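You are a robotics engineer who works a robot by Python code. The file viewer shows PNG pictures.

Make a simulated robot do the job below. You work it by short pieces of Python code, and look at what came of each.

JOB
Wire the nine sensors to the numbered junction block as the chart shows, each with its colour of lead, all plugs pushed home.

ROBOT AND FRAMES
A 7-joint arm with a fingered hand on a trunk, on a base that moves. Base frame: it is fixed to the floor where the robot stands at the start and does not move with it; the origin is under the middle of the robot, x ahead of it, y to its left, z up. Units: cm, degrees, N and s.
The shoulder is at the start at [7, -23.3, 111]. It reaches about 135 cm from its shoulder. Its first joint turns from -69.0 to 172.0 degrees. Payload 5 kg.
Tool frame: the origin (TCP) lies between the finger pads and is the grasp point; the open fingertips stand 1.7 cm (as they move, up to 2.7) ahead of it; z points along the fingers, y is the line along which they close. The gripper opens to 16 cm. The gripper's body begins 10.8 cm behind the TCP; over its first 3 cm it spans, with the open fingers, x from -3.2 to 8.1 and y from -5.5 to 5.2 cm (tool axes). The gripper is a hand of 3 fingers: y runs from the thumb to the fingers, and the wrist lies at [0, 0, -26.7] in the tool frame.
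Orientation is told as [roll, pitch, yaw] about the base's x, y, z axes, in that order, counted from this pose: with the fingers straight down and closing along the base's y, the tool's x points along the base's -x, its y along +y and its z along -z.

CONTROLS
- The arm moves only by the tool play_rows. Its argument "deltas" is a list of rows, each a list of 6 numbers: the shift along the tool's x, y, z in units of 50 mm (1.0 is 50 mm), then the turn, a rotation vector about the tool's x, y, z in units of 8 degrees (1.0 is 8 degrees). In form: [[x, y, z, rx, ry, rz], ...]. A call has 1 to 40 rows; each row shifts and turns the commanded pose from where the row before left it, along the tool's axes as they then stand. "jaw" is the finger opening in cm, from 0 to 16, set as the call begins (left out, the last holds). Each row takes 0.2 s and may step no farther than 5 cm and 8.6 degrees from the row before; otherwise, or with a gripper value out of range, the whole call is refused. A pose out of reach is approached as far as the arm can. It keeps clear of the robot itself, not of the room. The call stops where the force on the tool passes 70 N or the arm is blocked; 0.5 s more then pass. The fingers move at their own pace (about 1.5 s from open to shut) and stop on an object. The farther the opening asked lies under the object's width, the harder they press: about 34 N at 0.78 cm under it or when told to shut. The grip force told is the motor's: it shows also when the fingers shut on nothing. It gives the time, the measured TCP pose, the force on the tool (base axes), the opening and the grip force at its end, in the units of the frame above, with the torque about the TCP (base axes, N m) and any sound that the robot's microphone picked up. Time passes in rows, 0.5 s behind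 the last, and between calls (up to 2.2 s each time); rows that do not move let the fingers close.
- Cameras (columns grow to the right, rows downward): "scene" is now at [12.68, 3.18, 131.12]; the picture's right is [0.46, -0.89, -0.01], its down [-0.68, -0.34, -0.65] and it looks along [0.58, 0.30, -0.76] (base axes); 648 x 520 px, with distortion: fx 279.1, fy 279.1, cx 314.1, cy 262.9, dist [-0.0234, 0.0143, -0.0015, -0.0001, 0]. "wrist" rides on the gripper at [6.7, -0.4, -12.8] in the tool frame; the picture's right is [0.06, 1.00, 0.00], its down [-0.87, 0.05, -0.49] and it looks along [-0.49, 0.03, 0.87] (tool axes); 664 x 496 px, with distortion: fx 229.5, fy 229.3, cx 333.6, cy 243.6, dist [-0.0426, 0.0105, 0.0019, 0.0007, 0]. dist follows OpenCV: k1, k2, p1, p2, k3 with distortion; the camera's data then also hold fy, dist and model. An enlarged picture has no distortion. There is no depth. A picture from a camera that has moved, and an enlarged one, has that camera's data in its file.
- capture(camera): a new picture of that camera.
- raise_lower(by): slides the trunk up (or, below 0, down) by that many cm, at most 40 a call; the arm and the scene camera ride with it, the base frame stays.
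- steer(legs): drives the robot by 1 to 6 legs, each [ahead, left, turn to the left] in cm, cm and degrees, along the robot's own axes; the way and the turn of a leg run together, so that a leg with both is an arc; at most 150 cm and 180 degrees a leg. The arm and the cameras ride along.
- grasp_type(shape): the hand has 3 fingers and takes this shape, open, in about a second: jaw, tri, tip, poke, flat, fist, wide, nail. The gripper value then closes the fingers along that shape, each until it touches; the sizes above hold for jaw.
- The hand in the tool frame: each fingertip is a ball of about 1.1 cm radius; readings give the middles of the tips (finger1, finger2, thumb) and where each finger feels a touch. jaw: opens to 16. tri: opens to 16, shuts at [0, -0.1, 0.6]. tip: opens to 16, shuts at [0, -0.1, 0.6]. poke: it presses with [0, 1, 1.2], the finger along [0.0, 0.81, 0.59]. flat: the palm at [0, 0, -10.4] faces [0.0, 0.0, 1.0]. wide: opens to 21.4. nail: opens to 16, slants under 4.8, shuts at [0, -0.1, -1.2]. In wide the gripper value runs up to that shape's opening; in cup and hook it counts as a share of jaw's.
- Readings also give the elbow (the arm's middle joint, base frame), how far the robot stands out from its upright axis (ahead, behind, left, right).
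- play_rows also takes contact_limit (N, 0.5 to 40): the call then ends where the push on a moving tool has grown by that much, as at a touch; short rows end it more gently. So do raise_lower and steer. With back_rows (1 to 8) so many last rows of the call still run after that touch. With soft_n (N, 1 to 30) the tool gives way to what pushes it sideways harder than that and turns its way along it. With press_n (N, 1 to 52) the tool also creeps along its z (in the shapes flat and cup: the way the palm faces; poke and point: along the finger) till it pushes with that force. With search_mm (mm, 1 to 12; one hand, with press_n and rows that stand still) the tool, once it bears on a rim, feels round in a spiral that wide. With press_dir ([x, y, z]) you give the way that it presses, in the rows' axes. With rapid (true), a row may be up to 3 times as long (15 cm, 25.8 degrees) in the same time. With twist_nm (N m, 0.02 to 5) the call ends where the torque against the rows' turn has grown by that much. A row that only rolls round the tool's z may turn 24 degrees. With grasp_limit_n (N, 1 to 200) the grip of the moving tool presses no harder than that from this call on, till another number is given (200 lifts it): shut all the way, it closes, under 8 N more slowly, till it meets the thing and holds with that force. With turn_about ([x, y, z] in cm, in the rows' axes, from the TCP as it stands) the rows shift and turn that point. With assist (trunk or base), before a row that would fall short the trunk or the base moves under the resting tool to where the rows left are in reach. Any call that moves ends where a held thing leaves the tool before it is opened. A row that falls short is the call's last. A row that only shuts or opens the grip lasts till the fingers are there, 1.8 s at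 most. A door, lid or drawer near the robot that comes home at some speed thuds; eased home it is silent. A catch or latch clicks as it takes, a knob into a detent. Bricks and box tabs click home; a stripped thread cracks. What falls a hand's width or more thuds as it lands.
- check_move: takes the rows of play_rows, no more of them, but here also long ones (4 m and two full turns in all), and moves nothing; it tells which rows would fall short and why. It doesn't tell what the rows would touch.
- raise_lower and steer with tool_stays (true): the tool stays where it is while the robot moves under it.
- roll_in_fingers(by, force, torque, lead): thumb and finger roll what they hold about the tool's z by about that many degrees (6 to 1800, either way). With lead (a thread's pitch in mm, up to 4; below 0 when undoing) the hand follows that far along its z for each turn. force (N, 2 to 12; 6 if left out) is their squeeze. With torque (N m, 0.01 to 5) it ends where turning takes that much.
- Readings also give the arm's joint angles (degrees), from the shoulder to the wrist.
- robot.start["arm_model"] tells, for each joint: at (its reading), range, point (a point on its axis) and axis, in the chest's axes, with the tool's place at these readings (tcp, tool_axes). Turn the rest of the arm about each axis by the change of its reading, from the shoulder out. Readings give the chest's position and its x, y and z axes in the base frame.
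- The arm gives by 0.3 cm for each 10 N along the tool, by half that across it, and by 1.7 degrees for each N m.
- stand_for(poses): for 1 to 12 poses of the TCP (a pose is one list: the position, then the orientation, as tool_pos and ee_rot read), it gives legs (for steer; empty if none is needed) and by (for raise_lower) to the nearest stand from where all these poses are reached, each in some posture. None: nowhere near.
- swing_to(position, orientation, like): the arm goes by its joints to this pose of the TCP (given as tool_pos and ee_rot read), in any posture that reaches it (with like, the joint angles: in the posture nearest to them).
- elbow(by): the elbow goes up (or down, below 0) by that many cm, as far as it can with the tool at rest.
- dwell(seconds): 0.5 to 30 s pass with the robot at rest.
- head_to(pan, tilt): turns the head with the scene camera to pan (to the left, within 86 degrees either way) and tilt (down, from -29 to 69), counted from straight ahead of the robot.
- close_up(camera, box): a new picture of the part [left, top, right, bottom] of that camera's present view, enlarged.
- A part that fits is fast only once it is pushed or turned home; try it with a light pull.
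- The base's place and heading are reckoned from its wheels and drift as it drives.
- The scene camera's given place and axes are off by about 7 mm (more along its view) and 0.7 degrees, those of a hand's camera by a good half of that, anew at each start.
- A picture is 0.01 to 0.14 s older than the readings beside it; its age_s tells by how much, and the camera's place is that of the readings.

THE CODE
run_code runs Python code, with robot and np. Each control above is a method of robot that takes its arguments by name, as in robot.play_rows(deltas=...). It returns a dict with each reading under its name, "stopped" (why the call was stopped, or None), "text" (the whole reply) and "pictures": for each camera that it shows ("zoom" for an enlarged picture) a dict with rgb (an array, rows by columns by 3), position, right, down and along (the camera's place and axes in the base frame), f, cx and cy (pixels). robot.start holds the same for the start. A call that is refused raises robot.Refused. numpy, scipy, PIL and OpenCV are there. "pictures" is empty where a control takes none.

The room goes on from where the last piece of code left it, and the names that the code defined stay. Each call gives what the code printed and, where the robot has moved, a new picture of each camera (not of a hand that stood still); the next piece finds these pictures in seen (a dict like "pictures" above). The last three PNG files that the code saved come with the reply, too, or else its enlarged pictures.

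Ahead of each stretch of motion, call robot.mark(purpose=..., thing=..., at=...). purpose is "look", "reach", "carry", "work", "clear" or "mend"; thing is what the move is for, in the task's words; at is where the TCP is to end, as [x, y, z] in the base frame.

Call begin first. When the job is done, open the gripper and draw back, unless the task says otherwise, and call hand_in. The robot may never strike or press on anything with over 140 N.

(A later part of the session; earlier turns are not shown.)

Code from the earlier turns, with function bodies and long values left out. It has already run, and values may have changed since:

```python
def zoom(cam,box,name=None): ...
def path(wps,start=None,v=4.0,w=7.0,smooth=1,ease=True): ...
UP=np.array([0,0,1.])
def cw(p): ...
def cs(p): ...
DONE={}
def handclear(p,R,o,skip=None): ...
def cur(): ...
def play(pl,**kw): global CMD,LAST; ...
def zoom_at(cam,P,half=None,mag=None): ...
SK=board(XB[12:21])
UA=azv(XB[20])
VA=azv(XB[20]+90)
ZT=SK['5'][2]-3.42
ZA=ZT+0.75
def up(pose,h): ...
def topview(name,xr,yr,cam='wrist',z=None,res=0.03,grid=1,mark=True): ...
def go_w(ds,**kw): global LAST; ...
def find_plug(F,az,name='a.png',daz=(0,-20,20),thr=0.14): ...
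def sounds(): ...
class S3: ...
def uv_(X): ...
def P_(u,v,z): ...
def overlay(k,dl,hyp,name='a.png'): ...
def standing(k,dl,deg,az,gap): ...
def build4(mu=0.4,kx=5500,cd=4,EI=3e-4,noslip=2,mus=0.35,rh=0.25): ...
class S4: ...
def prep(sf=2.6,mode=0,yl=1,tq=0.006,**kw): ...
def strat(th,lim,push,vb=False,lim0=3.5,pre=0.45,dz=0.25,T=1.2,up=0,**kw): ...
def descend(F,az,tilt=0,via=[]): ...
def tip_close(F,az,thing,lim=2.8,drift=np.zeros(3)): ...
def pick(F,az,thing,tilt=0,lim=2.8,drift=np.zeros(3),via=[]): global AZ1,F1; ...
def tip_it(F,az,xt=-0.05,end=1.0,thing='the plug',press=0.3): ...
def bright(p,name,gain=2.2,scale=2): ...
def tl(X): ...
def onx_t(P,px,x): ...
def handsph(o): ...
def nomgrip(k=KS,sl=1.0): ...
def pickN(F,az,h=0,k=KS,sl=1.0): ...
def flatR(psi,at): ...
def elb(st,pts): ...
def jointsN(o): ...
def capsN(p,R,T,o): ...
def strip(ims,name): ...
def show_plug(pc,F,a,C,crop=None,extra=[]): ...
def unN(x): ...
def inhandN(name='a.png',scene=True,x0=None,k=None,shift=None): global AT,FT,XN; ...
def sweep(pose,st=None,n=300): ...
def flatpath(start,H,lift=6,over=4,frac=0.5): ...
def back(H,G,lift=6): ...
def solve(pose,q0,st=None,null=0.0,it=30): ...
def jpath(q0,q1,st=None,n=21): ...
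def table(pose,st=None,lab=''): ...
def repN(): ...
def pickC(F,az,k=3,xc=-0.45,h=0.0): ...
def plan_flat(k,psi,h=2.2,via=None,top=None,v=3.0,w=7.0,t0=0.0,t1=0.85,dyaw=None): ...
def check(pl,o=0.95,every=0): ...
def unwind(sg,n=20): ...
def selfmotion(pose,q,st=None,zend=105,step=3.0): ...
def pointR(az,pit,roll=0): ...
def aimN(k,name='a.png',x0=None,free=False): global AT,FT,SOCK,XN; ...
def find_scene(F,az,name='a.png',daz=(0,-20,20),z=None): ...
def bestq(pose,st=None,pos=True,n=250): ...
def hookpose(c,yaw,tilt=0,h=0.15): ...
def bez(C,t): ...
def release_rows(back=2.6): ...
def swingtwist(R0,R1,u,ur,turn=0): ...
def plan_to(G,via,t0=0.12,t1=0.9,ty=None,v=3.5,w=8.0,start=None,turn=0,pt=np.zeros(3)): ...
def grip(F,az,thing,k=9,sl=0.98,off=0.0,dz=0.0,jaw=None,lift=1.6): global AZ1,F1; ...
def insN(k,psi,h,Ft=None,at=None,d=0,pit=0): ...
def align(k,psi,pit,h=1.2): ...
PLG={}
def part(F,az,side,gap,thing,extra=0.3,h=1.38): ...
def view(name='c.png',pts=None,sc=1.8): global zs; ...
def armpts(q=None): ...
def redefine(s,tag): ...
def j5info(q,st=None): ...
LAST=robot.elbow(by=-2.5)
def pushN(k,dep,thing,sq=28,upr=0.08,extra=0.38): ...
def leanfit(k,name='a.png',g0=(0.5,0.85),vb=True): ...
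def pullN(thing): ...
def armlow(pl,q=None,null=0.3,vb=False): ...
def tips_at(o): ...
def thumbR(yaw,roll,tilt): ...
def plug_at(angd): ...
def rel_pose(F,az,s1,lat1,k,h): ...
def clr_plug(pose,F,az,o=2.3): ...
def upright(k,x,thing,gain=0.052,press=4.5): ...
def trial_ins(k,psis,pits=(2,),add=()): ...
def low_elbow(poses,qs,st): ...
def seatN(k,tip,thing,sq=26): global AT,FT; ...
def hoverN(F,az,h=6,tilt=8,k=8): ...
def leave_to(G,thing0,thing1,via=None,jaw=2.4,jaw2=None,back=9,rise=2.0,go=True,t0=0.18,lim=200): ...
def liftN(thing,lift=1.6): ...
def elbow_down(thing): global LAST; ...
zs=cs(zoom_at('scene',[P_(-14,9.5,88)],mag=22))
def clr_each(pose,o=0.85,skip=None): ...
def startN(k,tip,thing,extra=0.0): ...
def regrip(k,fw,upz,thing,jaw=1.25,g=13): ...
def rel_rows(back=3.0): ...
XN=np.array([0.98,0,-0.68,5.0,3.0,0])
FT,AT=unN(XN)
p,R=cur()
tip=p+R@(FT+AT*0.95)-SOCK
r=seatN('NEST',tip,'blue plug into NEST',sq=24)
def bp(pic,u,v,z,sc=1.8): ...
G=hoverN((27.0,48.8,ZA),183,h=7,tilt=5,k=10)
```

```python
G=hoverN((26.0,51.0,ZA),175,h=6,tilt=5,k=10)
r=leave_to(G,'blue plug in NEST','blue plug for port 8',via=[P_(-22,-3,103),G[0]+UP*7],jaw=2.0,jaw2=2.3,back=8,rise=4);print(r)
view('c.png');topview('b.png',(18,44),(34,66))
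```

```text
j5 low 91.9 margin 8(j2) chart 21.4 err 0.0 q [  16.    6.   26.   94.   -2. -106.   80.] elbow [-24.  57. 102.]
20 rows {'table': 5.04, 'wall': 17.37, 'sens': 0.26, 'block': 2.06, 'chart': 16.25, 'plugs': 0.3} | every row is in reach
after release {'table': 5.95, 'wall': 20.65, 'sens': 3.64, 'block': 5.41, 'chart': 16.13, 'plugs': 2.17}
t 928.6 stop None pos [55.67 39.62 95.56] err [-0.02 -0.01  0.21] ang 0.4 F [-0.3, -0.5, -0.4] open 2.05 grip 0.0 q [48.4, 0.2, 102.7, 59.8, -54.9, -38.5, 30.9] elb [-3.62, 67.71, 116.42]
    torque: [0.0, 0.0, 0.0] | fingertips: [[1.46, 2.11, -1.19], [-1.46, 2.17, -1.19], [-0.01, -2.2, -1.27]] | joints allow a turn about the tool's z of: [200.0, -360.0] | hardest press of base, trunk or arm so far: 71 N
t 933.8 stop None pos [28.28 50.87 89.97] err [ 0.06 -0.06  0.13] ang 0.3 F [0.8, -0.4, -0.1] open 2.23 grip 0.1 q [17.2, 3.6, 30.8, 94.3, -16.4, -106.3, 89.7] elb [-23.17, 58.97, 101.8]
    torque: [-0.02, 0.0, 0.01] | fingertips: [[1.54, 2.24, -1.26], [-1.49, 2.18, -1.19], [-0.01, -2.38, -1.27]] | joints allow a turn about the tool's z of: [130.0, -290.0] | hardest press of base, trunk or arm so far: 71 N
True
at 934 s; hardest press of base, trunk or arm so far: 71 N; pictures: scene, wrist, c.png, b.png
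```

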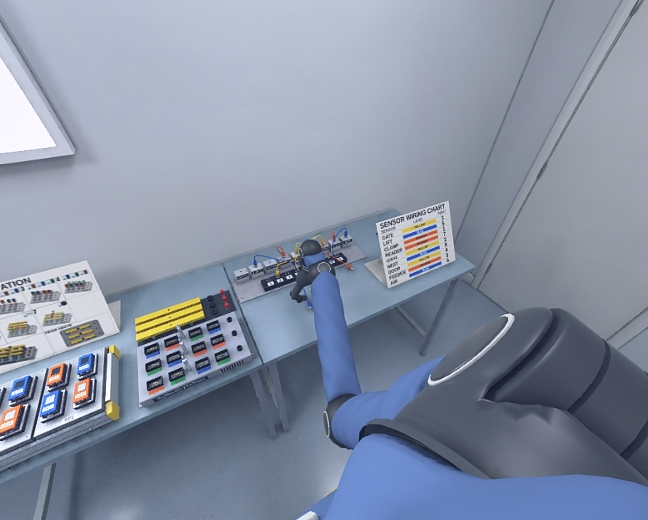

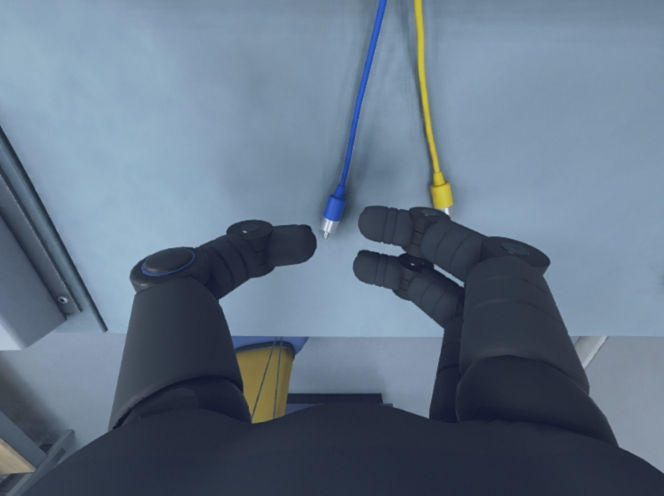

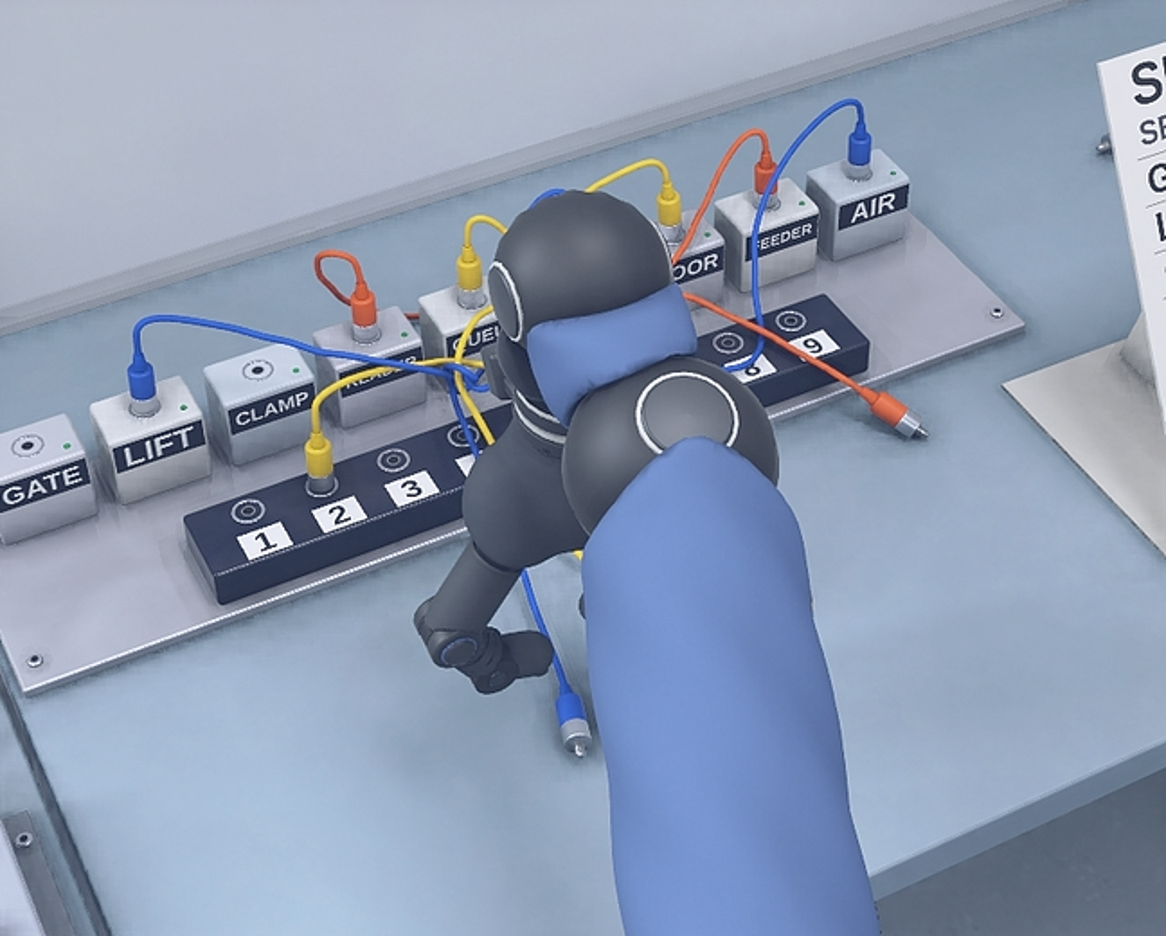

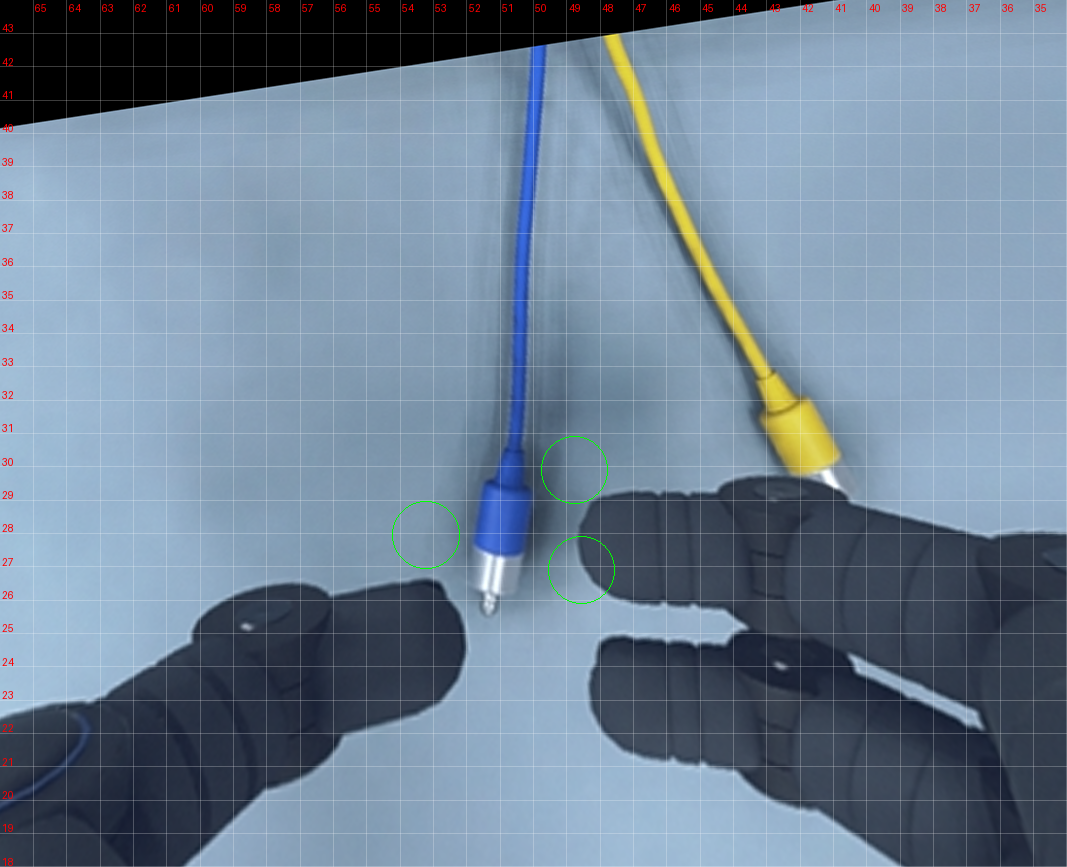

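```python
F,az=find_plug((26.8,51.3,ZA),171);PLG['bA2']=(F,az)
COL='b';r=grip(F,az,'blue plug for port 8',k=10,sl=1.1);print(r,XN)
```

```text
plug [26.67 51.21 84.75] az 171.2 score 0.27 u -30.3
lateral [ 1.67  2.14 -2.61] s [4.3  1.3  1.98] h [1.14 1.07 1.16] skew 9.9
  F [0.4, 0.1, 1.0] None None
plug [26.84 51.26 84.75] az 170.7 score 0.23 u -30.1
  pressed h [1.   0.92 1.09] [1.4, -0.5, 6.4] [True, True, True]
t 937.4 None h [1.05 1.09 1.1 ] p [29.21 51.17 83.86] F [0.21, -0.22, 6.55] op 0.96 6.1 tips [[1.58, 1.46, -1.2], [-1.53, 1.35, -1.23], [-0.01, -1.76, -1.23]] touch [[1.56, 1.08, -0.42], [-1.54, 1.1, -0.5], [-0.1, -1.11, -0.69]]
plug [26.83 51.43 84.75] az 174.2 score 0.20 u -30.1
lateral [ 1.29  1.56 -1.72] s [4.14 1.04 2.17] h [1.05 1.09 1.1 ] skew 7.1
  squeezed 0.85 [[1.47, 0.74, -0.97], [-1.43, 0.8, -0.74], [-0.13, -0.77, -1.23]]
t 939.0 None h [2.51 2.51 2.67] p [29.17 51.22 85.28] F [-0.8, 0.1, 0.3] op 0.81 13.3 tips [[1.55, 1.33, -1.24], [-1.53, 1.35, -1.23], [0.0, -1.54, -1.38]] touch [[1.54, 0.49, -1.01], [-1.43, 0.61, -1.18], [-0.13, -0.71, -1.2]]
in hand: s2 1.21 y 0.03 z -0.78 skew 6.9 pitch -0.9 shift [-0.01  0.  ] score 0.28 | tip [-3.46 -0.39 -0.72]
True [ 1.21  0.03 -0.78  6.89 -0.89 -0.01  0.  ]
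at 939 s; hardest press of base, trunk or arm so far: 71 N; pictures: scene, wrist, b.png, a.png
```

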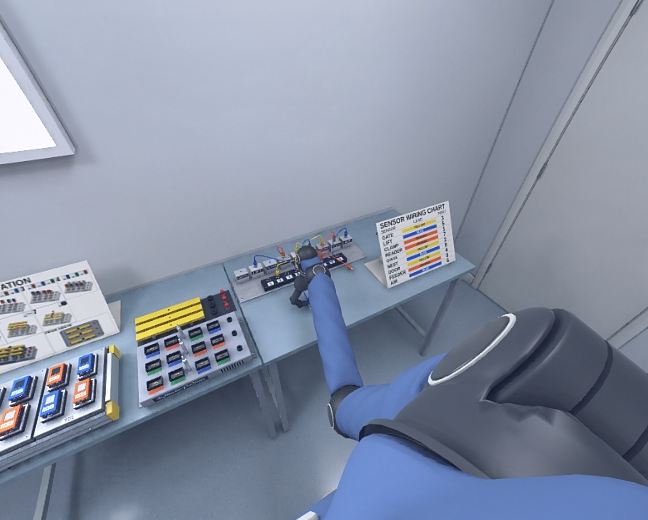

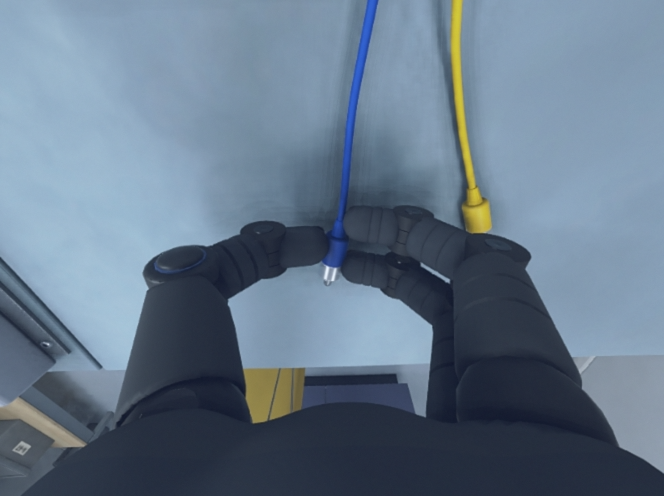

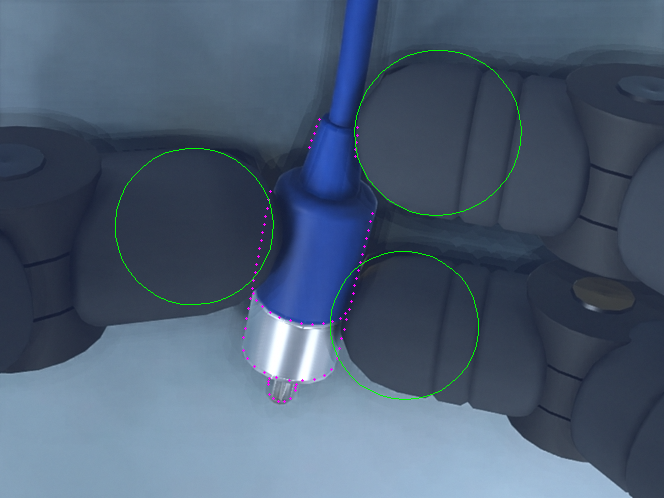

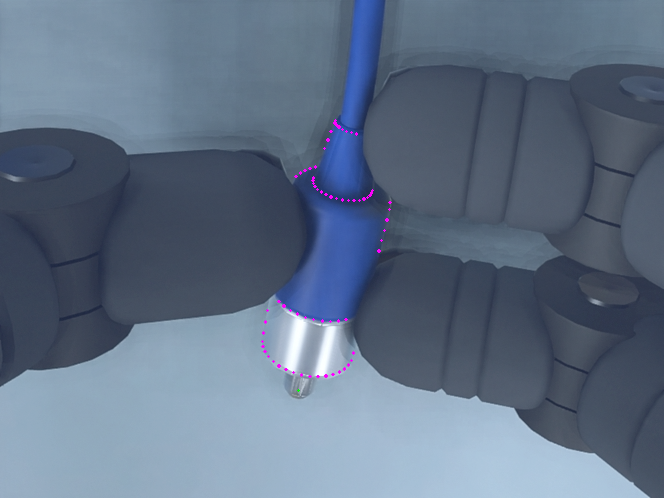

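```python
q0=[48,3,100,52,-50,-35,26]
for psi in (5,10,15,20):
  for pit in (4,7):
    H=insN('8',psi,0.05,pit=pit);q,e=solve(H,q0);print(psi,pit,clr_each(H),handclear(*H,0.8),j5info(q),q.round(0))
view('c.png',[P_(2,-6,97),P_(-22,-6,ZT),P_(2,-24,97),P_(-22,-24,ZT)])
```

```text
5 4 {'7': [-0.51, -0.69, 0.42]} {'table': 3.12, 'wall': 24.84, 'sens': 5.33, 'block': 0.4, 'chart': 8.0, 'plugs': -0.69} (array([17.7, 30.4, 89.2]), 59, array([26.1, 27.3, 92.2]), 38) [ 42.  10. 103.  47. -60. -40.  31.]
5 7 {'7': [-0.62, -0.85, 0.28]} {'table': 3.75, 'wall': 24.55, 'sens': 5.15, 'block': 0.42, 'chart': 8.14, 'plugs': -0.85} (array([18.1, 30.6, 90.7]), 57, array([26.4, 27.3, 93.5]), 39) [ 42.   9. 102.  50. -57. -42.  31.]
10 4 {'7': [-0.16, -0.31, 0.69]} {'table': 3.12, 'wall': 24.5, 'sens': 4.96, 'block': 0.4, 'chart': 5.78, 'plugs': -0.31} (array([18.3, 27.7, 88.9]), 59, array([26.7, 25.1, 92.2]), 39) [ 41.  13. 103.  42. -62. -42.  31.]
10 7 {'7': [-0.29, -0.48, 0.54]} {'table': 3.75, 'wall': 24.22, 'sens': 4.83, 'block': 0.42, 'chart': 5.96, 'plugs': -0.48} (array([18.6, 28. , 90.3]), 57, array([27. , 25.2, 93.5]), 40) [ 41.  12. 102.  45. -60. -45.  32.]
15 4 {'7': [0.2, 0.06, 0.99]} {'table': 3.12, 'wall': 24.17, 'sens': 4.6, 'block': 0.4, 'chart': 3.57, 'plugs': 0.06} (array([18.9, 25.2, 88.7]), 60, array([27.4, 23. , 92.2]), 38) [ 40.  17. 102.  36. -64. -45.  31.]
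15 7 {'7': [0.06, -0.11, 0.83]} {'table': 3.75, 'wall': 23.89, 'sens': 4.47, 'block': 0.42, 'chart': 3.8, 'plugs': -0.11} (array([19.3, 25.5, 90.1]), 58, array([27.7, 23.1, 93.5]), 40) [ 41.  16. 101.  40. -62. -47.  32.]
20 4 {'7': [0.56, 0.43, 1.3]} {'table': 3.12, 'wall': 23.85, 'sens': 4.24, 'block': 0.4, 'chart': 1.39, 'plugs': 0.43} (array([19.8, 22.8, 88.7]), 62, array([28.3, 21. , 92.2]), 37) [ 39.  22. 102.  27. -65. -46.  30.]
20 7 {'7': [0.41, 0.26, 1.13]} {'table': 3.75, 'wall': 23.58, 'sens': 4.12, 'block': 0.42, 'chart': 1.62, 'plugs': 0.26} (array([20.1, 23. , 90. ]), 59, array([28.6, 21.1, 93.5]), 39) [ 40.  20. 101.  32. -64. -49.  32.]
at 939 s; hardest press of base, trunk or arm so far: 71 N; pictures: c.png
```

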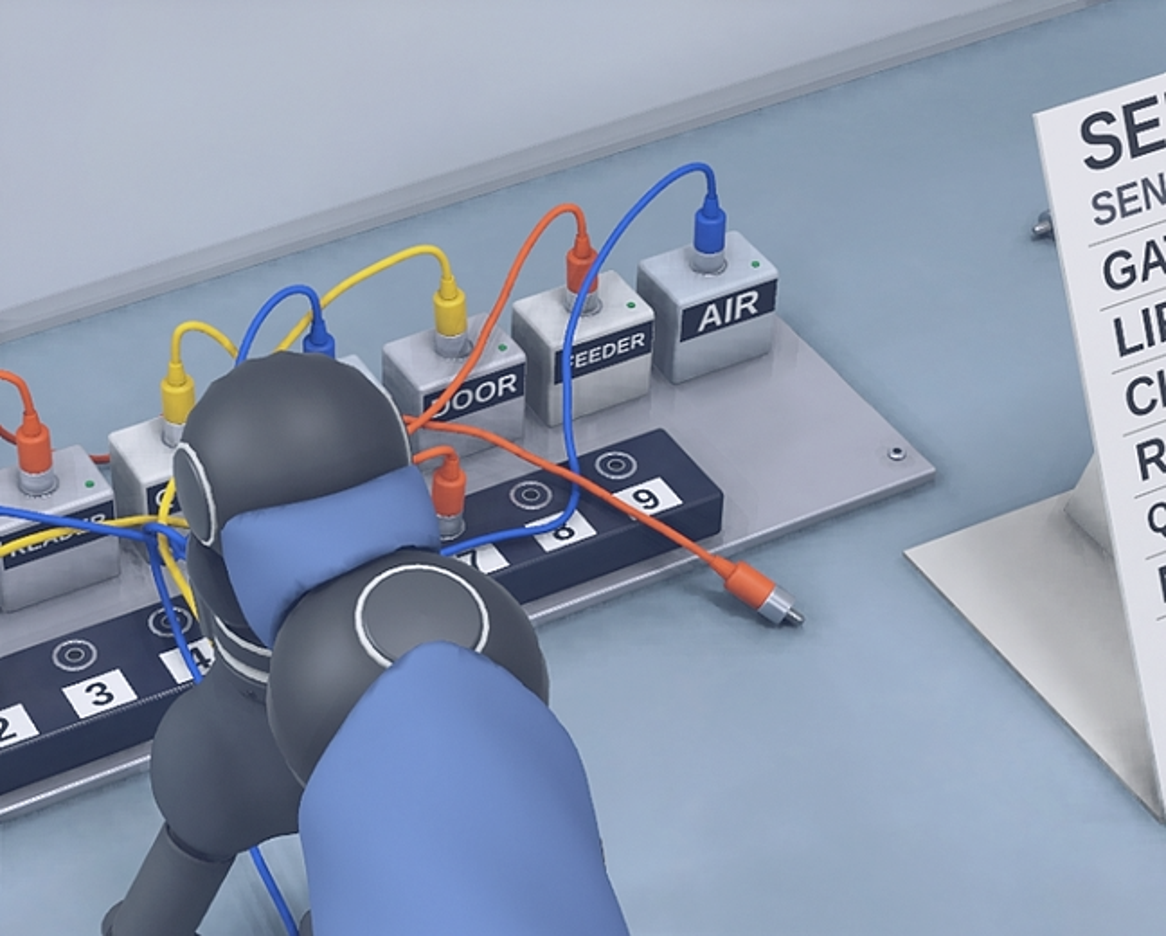

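```python
H=insN('8',17,4.6,pit=7)
pl=plan_to(H,[P_(-30,5,95),P_(-25,-8,99),P_(-12,-13.5,98)],t0=0.1,t1=0.85,pt=FT,v=2.8,w=6.5)
armlow(pl);ok,pc=check(pl,o=0.8)
if ok and min(pc.values())>1:
    robot.mark(purpose='carry',thing='blue plug for port 8',at=list(map(float,H[0])))
    play(pl);elbow_down('blue plug for port 8');view('c.png')
    zz=zoom('wrist',[183,165,483,390]);bright(zz,'b.png',1.3,1.5);inhandN(x0=list(XN[:5]),scene=True)
```

```text
j5 low 97.1 margin 7(j6) chart 8.7 err 0.0 q [ 59.  14. 127.  53. -46. -79.   1.] elbow [  4.  57. 125.]
19 rows {'table': 1.58, 'wall': 23.77, 'sens': 5.42, 'block': 4.97, 'chart': 3.94, 'plugs': 2.09} | every row is in reach
t 943.4 stop None pos [52.18 33.03 94.27] err [-0.03  0.   -0.13] ang 0.3 F [-0.1, -0.9, -0.3] open 0.77 grip 14.2 q [58.9, 13.7, 127.2, 55.0, -49.1, -79.5, 3.6] elb [4.01, 57.01, 124.88]
    torque: [0.0, 0.03, 0.04] | fingertips: [[1.55, 1.33, -1.24], [-1.53, 1.35, -1.23], [0.0, -1.54, -1.38]] | touch: [[1.48, 0.54, -1.11], [-1.37, 0.54, -1.04], [-0.07, -0.75, -1.16]] | joints allow a turn about the tool's z of: [280.0, -350.0] | hardest press of base, trunk or arm so far: 71 N
elbow -16.2 [21.9, 21.9, 51.8, 52.5, -57.2, -8.0, 73.9] [-15.8, 42.36, 107.92] (array([19. , 18.8, 98.9]), 9, array([27.7, 22.4, 98.9]), 81) ['hardest press of base, trunk or arm so far: 71 N']
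in hand: s2 1.14 y 0.10 z -0.83 skew 5.7 pitch 1.6 shift [ 0.24 -0.  ] score 0.50 | tip [-3.44 -0.24 -0.93]
at 950 s; hardest press of base, trunk or arm so far: 71 N; pictures: scene, wrist, c.png, b.png, a.png
```

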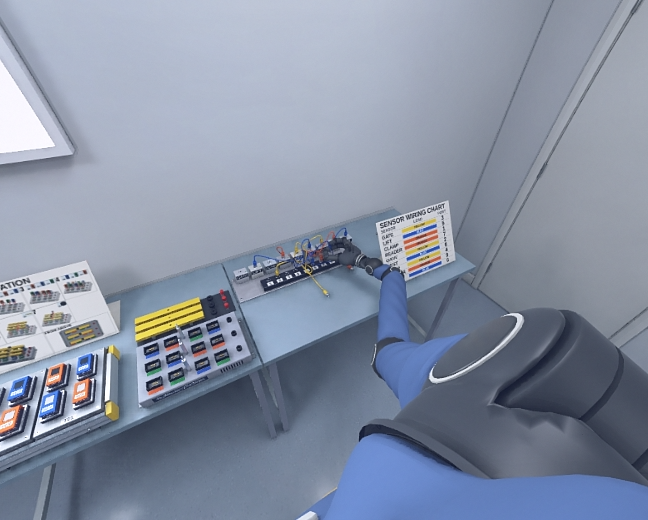

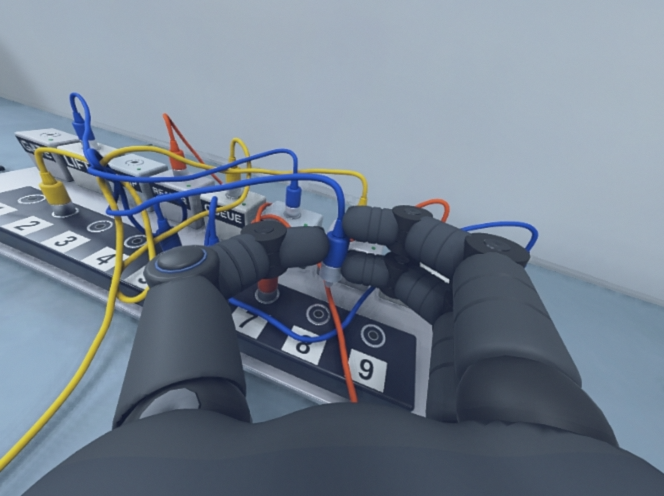

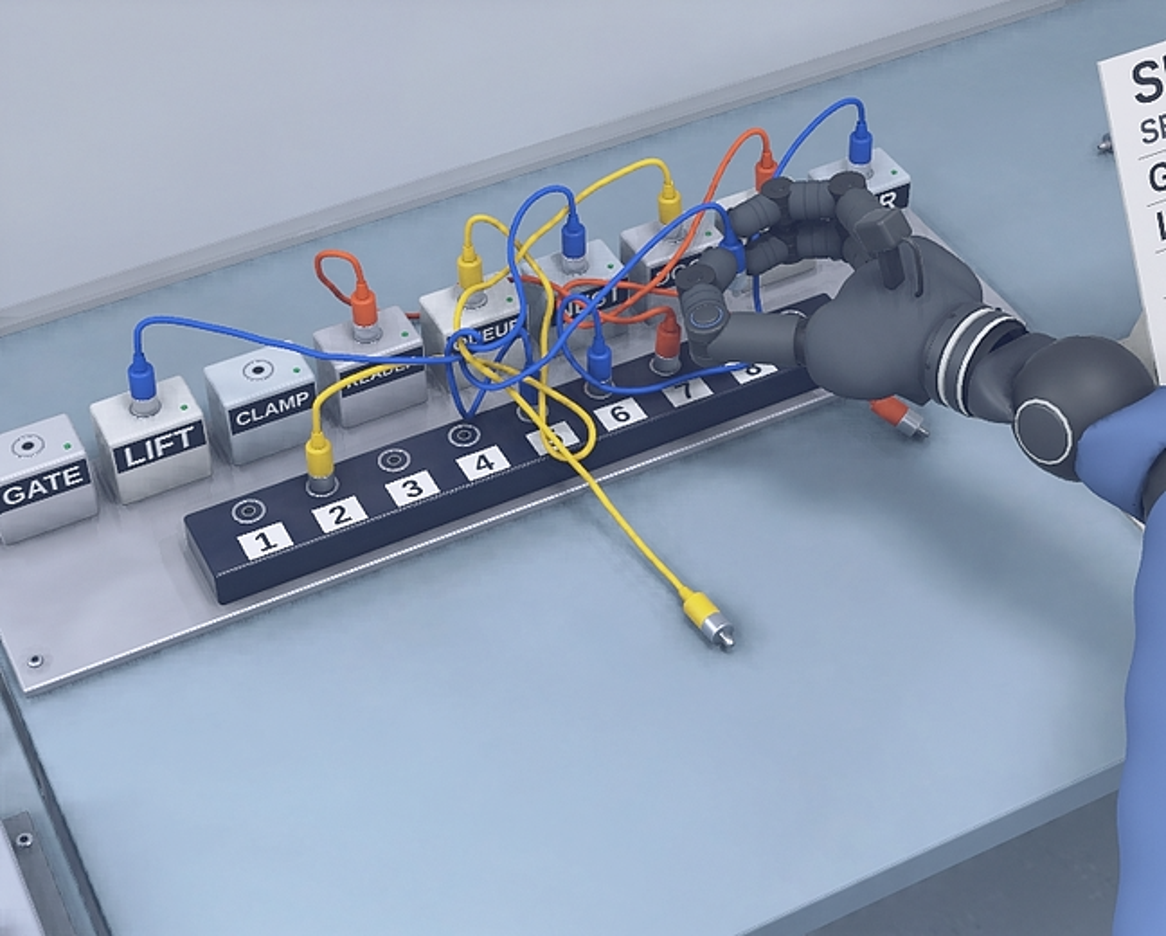

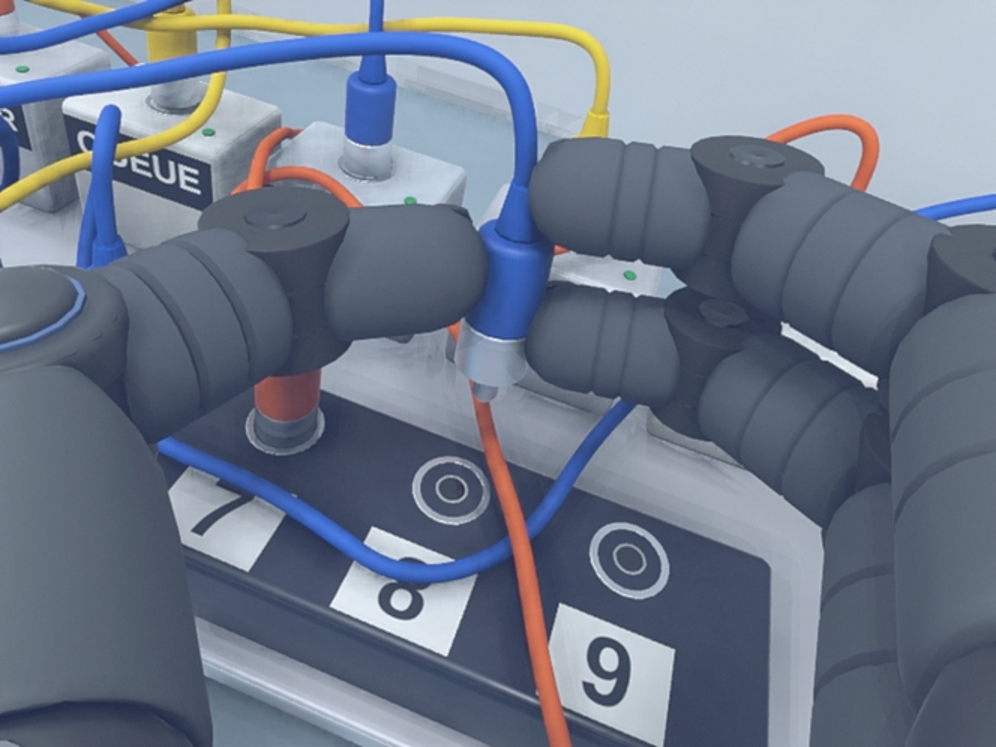

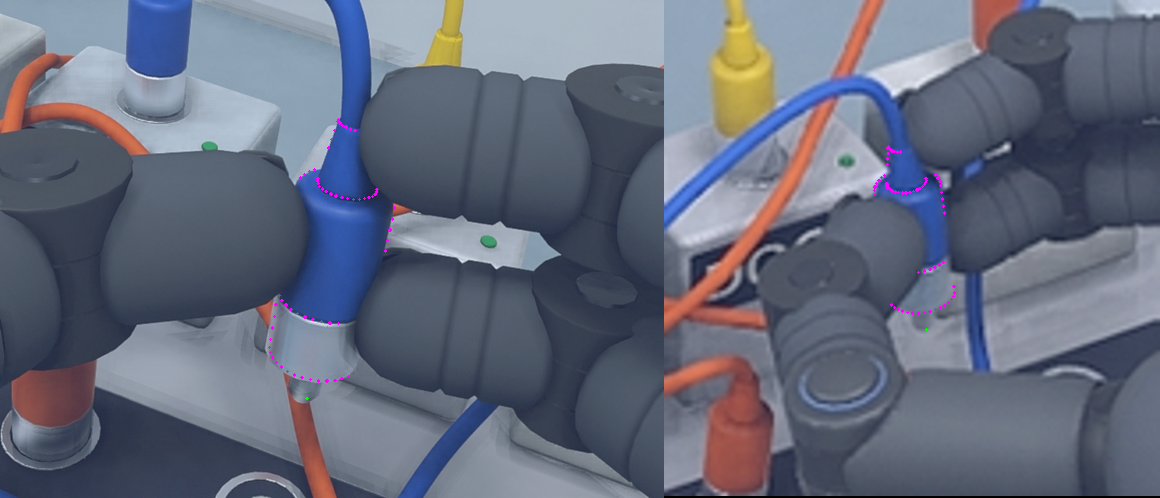

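```python
zw=cw(zz) if 'position' in zz else zz
zs0=cs(zoom_at('scene',[P_(2,-6,97),P_(-22,-6,ZT),P_(2,-24,97),P_(-22,-24,ZT)]))
def ray(pic,u,v,sc):
    d=np.array(pic['along'])+np.array(pic['right'])*(u/sc-pic['cx'])/pic['f']+np.array(pic['down'])*(v/sc-pic['cy'])/pic['f'];return np.array(pic['position']),d/np.linalg.norm(d)
def tricord(pa,A,sa,pb,B,sb):
    B=np.array(B,float);Bi=np.vstack([np.linspace(B[i],B[i+1],40) for i in range(len(B)-1)]);out=[]
    for a in A:
        o,d=ray(pa,*a,sa);best=None
        for b in Bi:
            o2,d2=ray(pb,*b,sb);t=np.linalg.lstsq(np.c_[d,-d2],o2-o,rcond=None)[0];e=np.linalg.norm(o+d*t[0]-o2-d2*t[1])
            if best is None or e<best[0]: best=(e,o+d*t[0])
        out.append(best[1]);print(a,'uv',np.round(uv_(best[1]),1),'z %.1f e %.2f'%(best[1][2],best[0]))
    return out
o_=tricord(zw,[(478,400),(490,445),(505,490),(518,540),(535,630),(560,745)],1.5,zs0,[(410,420),(470,430),(520,453),(572,477),(650,520),(725,568)],1.8)
b_=tricord(zw,[(625,405),(580,460),(545,515),(500,552),(430,574),(370,560),(300,512)],1.5,zs0,[(590,290),(568,370),(568,420),(574,470),(575,500),(560,522),(520,533),(445,552)],1.8)
tricord(zw,[(452,488)],1.5,zs0,[(520,495),(540,495)],1.8);print(uv_(SK['8']),SK['8'])
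```

```text
(478, 400) uv [ -6.9 -13.1] z 89.1 e 0.00
(490, 445) uv [ -7.9 -13.8] z 88.8 e 0.02
(505, 490) uv [ -8.7 -14.5] z 88.6 e 0.01
(518, 540) uv [ -9.7 -15.1] z 88.4 e 0.03
(535, 630) uv [-11.2 -16. ] z 88.1 e 0.03
(560, 745) uv [-12.9 -17. ] z 87.6 e 0.00
(625, 405) uv [ -6.3 -16.4] z 90.0 e 0.01
(580, 460) uv [ -7.5 -15.9] z 89.1 e 0.02
(545, 515) uv [ -1.7 -15.8] z 78.5 e 0.00
(500, 552) uv [ -7.3 -14.8] z 84.0 e 0.00
(430, 574) uv [-11.6 -13.7] z 89.1 e 0.00
(370, 560) uv [-11.1 -12.3] z 87.8 e 0.00
(300, 512) uv [-13.9 -12.1] z 93.6 e 0.00
(452, 488) uv [ -8.3 -13.2] z 87.3 e 0.00
[ -8.4 -13.4] [51.12 32.52 87.4 ]
at 953 s; hardest press of base, trunk or arm so far: 71 N; pictures: 4227_zoom.png
```

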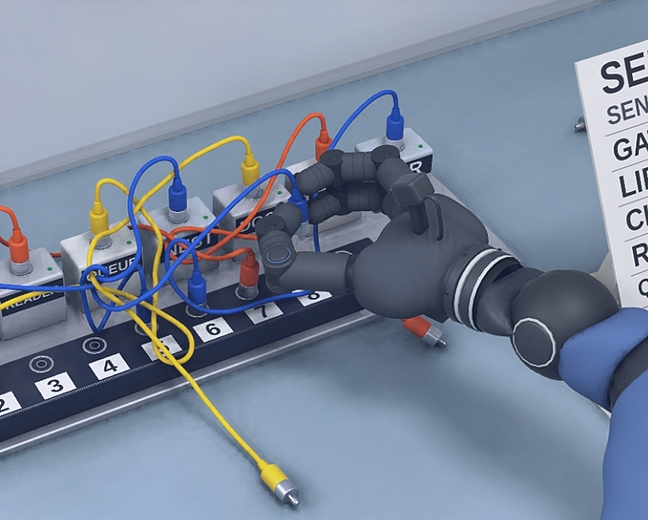

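```python
XN=np.array([1.16,0.05,-0.79,6.5,1.0,0]);FT,AT=unN(XN)
n_=UA*0.63-VA*0.77
H=insN('8',18,1.4,pit=5,d=-n_*0.45+VA*0.15);Hs=insN('8',18,0.05,pit=5,d=VA*0.15);q,e=solve(Hs,LAST['joint angles']);print(j5info(q),q.round(0),clr_each(Hs),handclear(*Hs,0.8))
pl=path([up((H[0]-n_*0.3,H[1]),1.4),H],v=1.0,w=3);armlow(pl);ok,pc=check(pl,o=0.8)
if ok:
    robot.mark(purpose='carry',thing='blue plug for port 8',at=list(map(float,H[0])))
    play(pl,contact_limit=7);zz=zoom('wrist',[233,185,433,335]);bright(zz,'b.png',1.3,1.5);tip=aimN('8',free=False)
```

```text
(array([19.6, 17.8, 92.9]), 20, array([28. , 21.9, 91.8]), 71) [ 25.  27.  50.  34. -59.   3.  65.] {'7': [0.3, 0.17, 1.09]} {'table': 2.75, 'wall': 23.93, 'sens': 4.32, 'block': 0.35, 'chart': 2.32, 'plugs': 0.17}
j5 low 94.3 margin 26(j5) chart 7.9 err 0.0 q [ 23.  25.  48.  40. -58.   4.  69.] elbow [-14.  39. 110.]
5 rows {'table': 4.1, 'wall': 23.87, 'sens': 4.58, 'block': 1.7, 'chart': 2.9, 'plugs': 0.6} | every row is in reach
t 957.9 stop None pos [51.6  33.36 91.33] err [-0.14 -0.12  0.09] ang 0.3 F [-0.1, 0.3, 0.9] open 0.77 grip 14.2 q [23.0, 24.2, 51.3, 42.0, -59.5, 0.5, 68.1] elb [-14.76, 40.52, 109.45]
    torque: [-0.04, 0.0, 0.01] | fingertips: [[1.48, 1.22, -1.29], [-1.53, 1.22, -1.19], [0.0, -1.54, -1.38]] | touch: [[1.47, 0.49, -1.02], [-1.33, 0.58, -1.2], [-0.11, -0.65, -1.14]] | joints allow a turn about the tool's z of: [280.0, -360.0] | hardest press of base, trunk or arm so far: 71 N
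rings [-0.07  0.15] 9064 [-0.17  0.01] 428
s2 1.15 y 0.11 z -0.77 skew 5.3 pitch 2.9 lam 0.00 score 0.34 | tip-socket u,v,z [-0.43  0.09  0.52] lean u,v [6.2 3. ]
at 960 s; hardest press of base, trunk or arm so far: 71 N; pictures: scene, wrist, b.png, a.png
```

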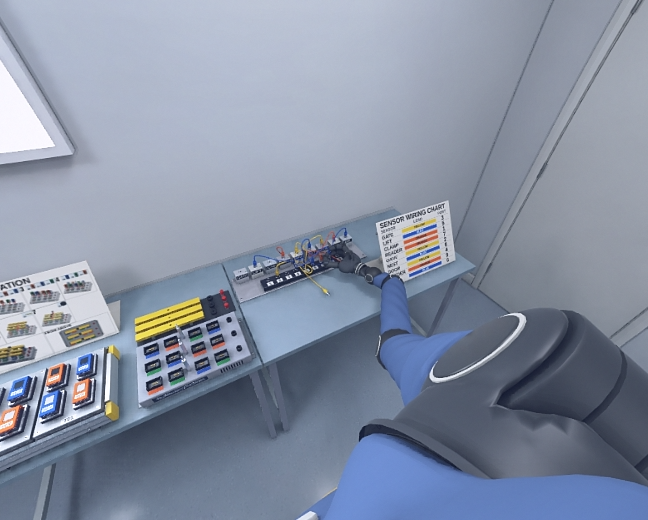

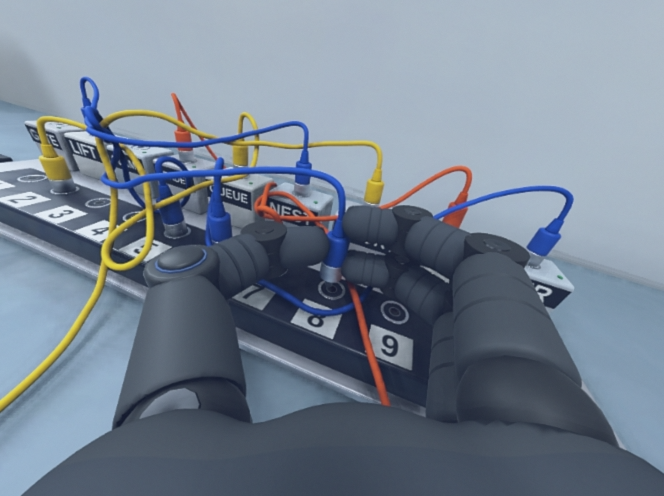

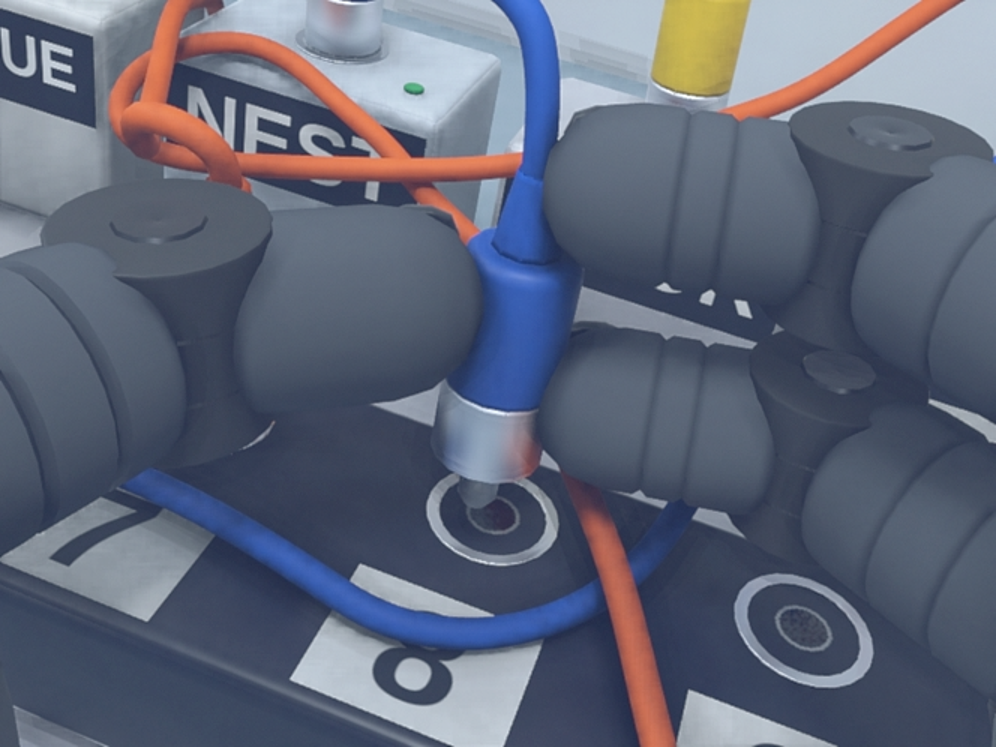

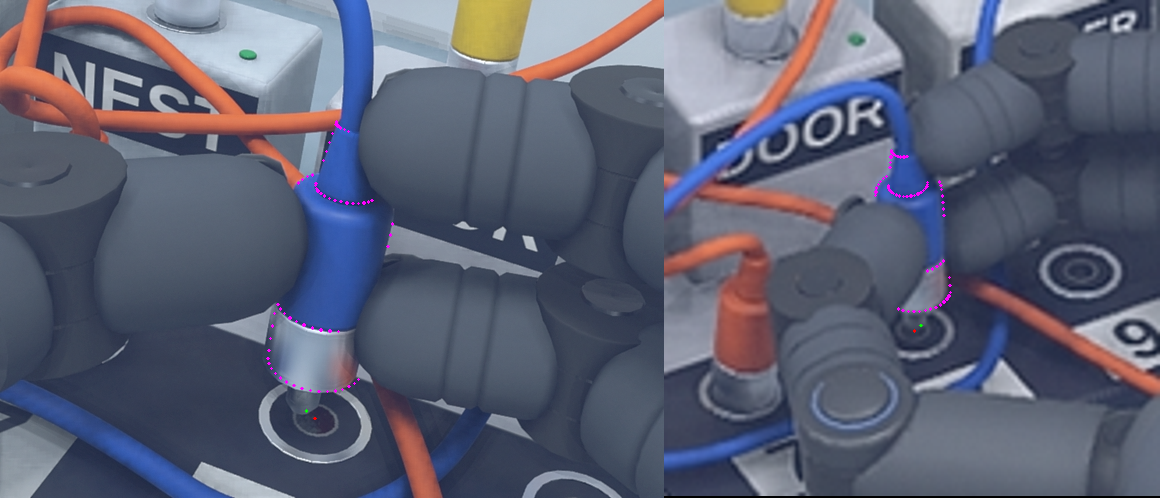

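```python
tip=tip+VA*0.04;p,R=cur();a=R@AT;z0=p[2];lat=-tip*[1,1,0];up_=a*[1,1,0]*2.0;thing='blue plug into port 8'
robot.mark(purpose='work',thing=thing,at=list(map(float,p-tip-UP*0.87)))
rows=[-UP*(tip[2]-0.24)+lat*0.1,lat*0.5-UP*0.04,lat*0.4-UP*0.05,-UP*0.2,-UP*0.2,-UP*0.17+up_*0.4,-UP*0.13+up_*0.4,0*UP,0*UP]
go_w(rows,contact_limit=8);f=LAST.get('mean force',LAST['ft_force']);dep=z0-cur()[0][2]-tip[2];print('started: depth %.2f'%dep,f,LAST['torque'],LAST['stopped'],LAST.get('touch'),sounds())
x,xn,c=leanfit('8',g0=(0.55,));zz=zoom('wrist',[233,185,433,335]);bright(zz,'b.png',1.3,1.5)
```

```text
started: depth 0.38 [0.53, -0.02, 4.44] [-0.04, -0.01, 0.04] None [[1.49, 0.54, -0.98], [-1.56, 0.69, -1.1], [-0.12, -0.65, -1.21]] ['hardest press of base, trunk or arm so far: 71 N']
score 0.389 lean away 5.4 left 1.5 gap 0.66 dl -0.03
score 0.389 lean away 5.4 left 1.5 gap 0.66 dl -0.02
score 0.386 lean away 6.3 left 1.5 gap 0.63 dl -0.03
ring [-0.23  0.12 -0.  ] 5969 in hand [ 1.06  0.08 -0.83  4.87  1.41  0.  ]
at 965 s; hardest press of base, trunk or arm so far: 71 N; pictures: scene, wrist, a.png, b.png
```

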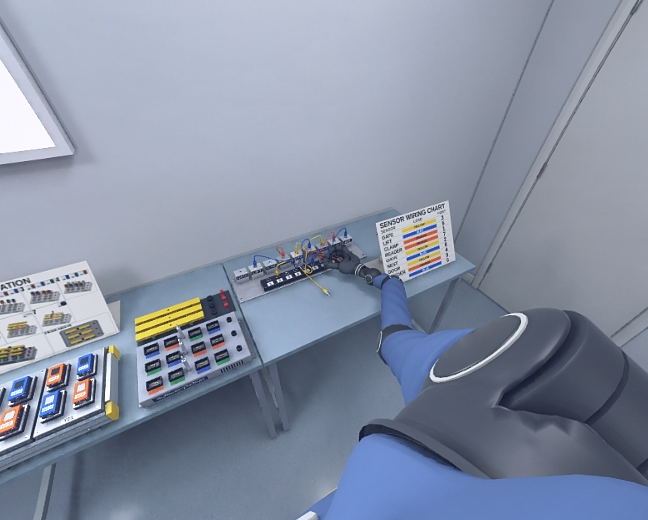

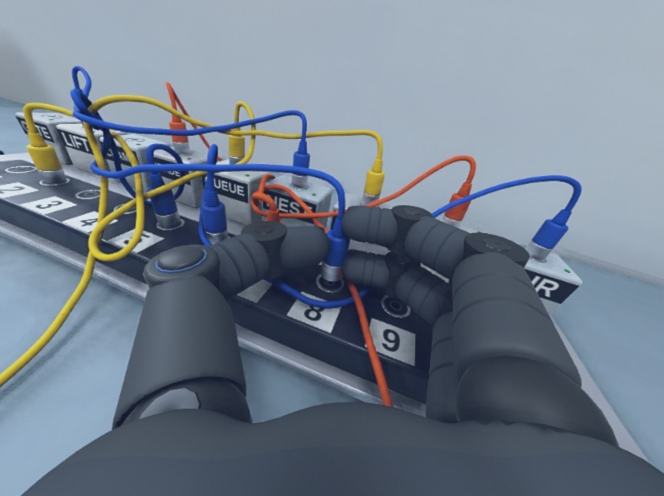

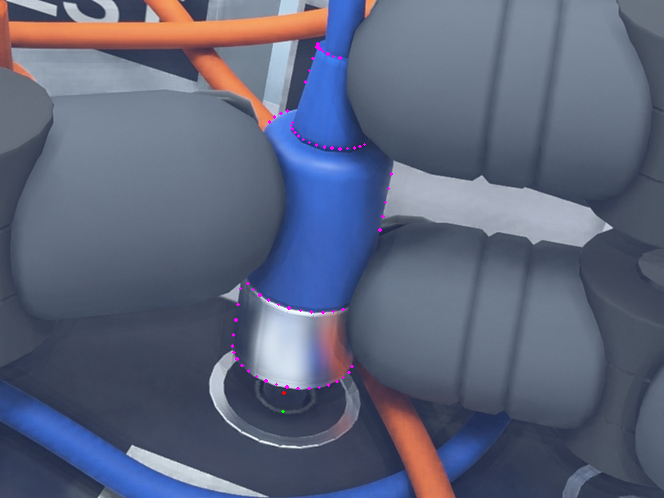

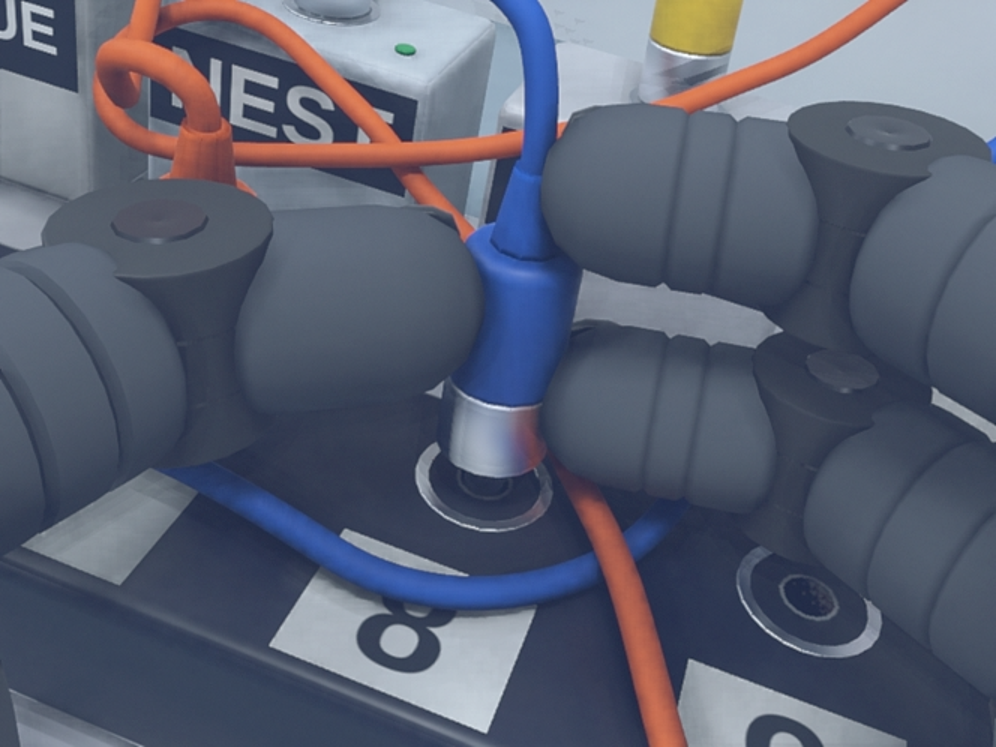

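```python
x,xn,c=upright('8',x*np.array([0.85,1,1,1]),thing);print(x,xn)
```

```text
moved [-0.05 -0.17  0.08] [0.6, 0.0, 4.0] 0.69 ['hardest press of base, trunk or arm so far: 71 N'] [[1.54, 0.46, -1.08], [-1.48, 0.64, -1.02], [-0.03, -0.64, -1.12]]
score 0.376 lean away 4.1 left 0.4 gap 0.56 dl 0.00
score 0.376 lean away 4.1 left 0.4 gap 0.56 dl 0.00
score 0.369 lean away 4.1 left 0.4 gap 0.56 dl 0.00
ring [ 0.08  0.15 -0.  ] 4962 in hand [ 1.23  0.07 -0.48  5.99  0.3   0.  ]
[4.09 0.38 0.56 0.  ] [ 1.23  0.07 -0.48  5.99  0.3   0.  ]
at 966 s; hardest press of base, trunk or arm so far: 71 N; pictures: scene, wrist, a.png
```

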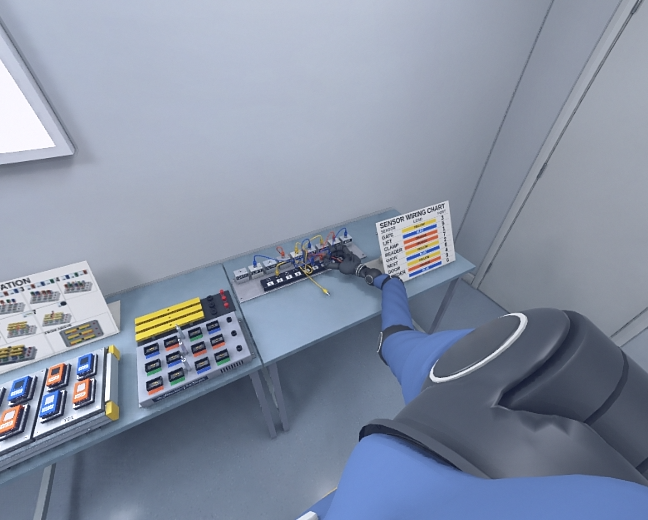

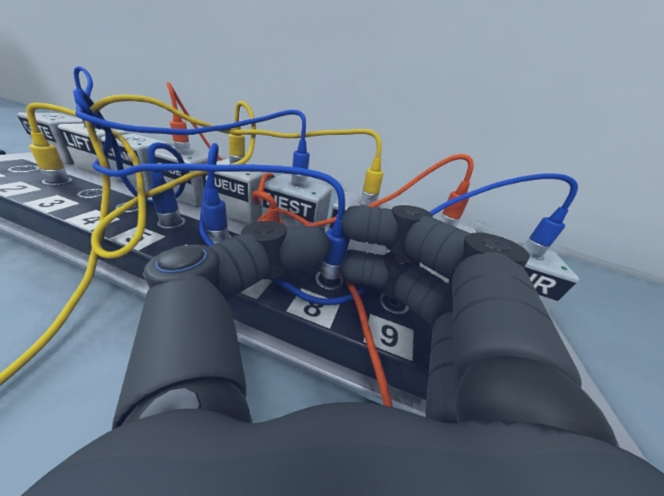

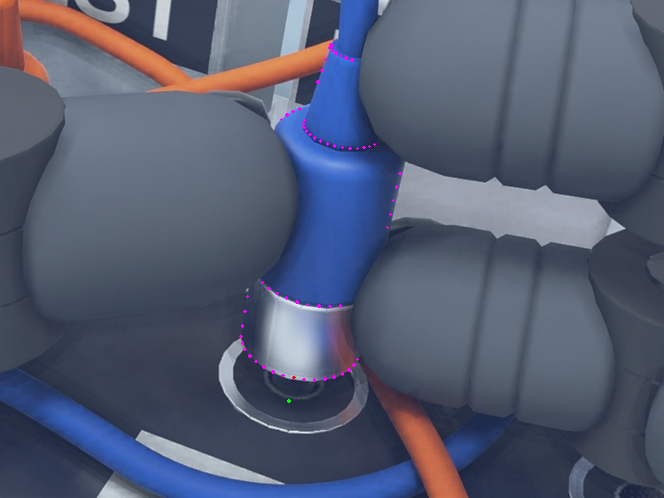

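```python
FT,AT=unN(np.array([1.13,0.07,-0.66,5.5,1.0,0]));r=pushN('8',0.34,thing,sq=26,extra=0.42,upr=0.1);print(r,LAST['torque'],LAST['opening'])
```

```text
pushed: depth 1.04 [-1.24, 2.5, 17.29] None ['heard: snap', 'hardest press of base, trunk or arm so far: 71 N'] [[1.53, 0.52, -1.02], [-1.35, 0.5, -1.02], [-0.08, -0.76, -1.14]]
pull [2.07, 0.32, -4.82] rose 0.12 None ['hardest press of base, trunk or arm so far: 71 N']
True [-0.02, -0.16, 0.04] 0.42
at 969 s; hardest press of base, trunk or arm so far: 71 N; pictures: scene, wrist, b.png
```

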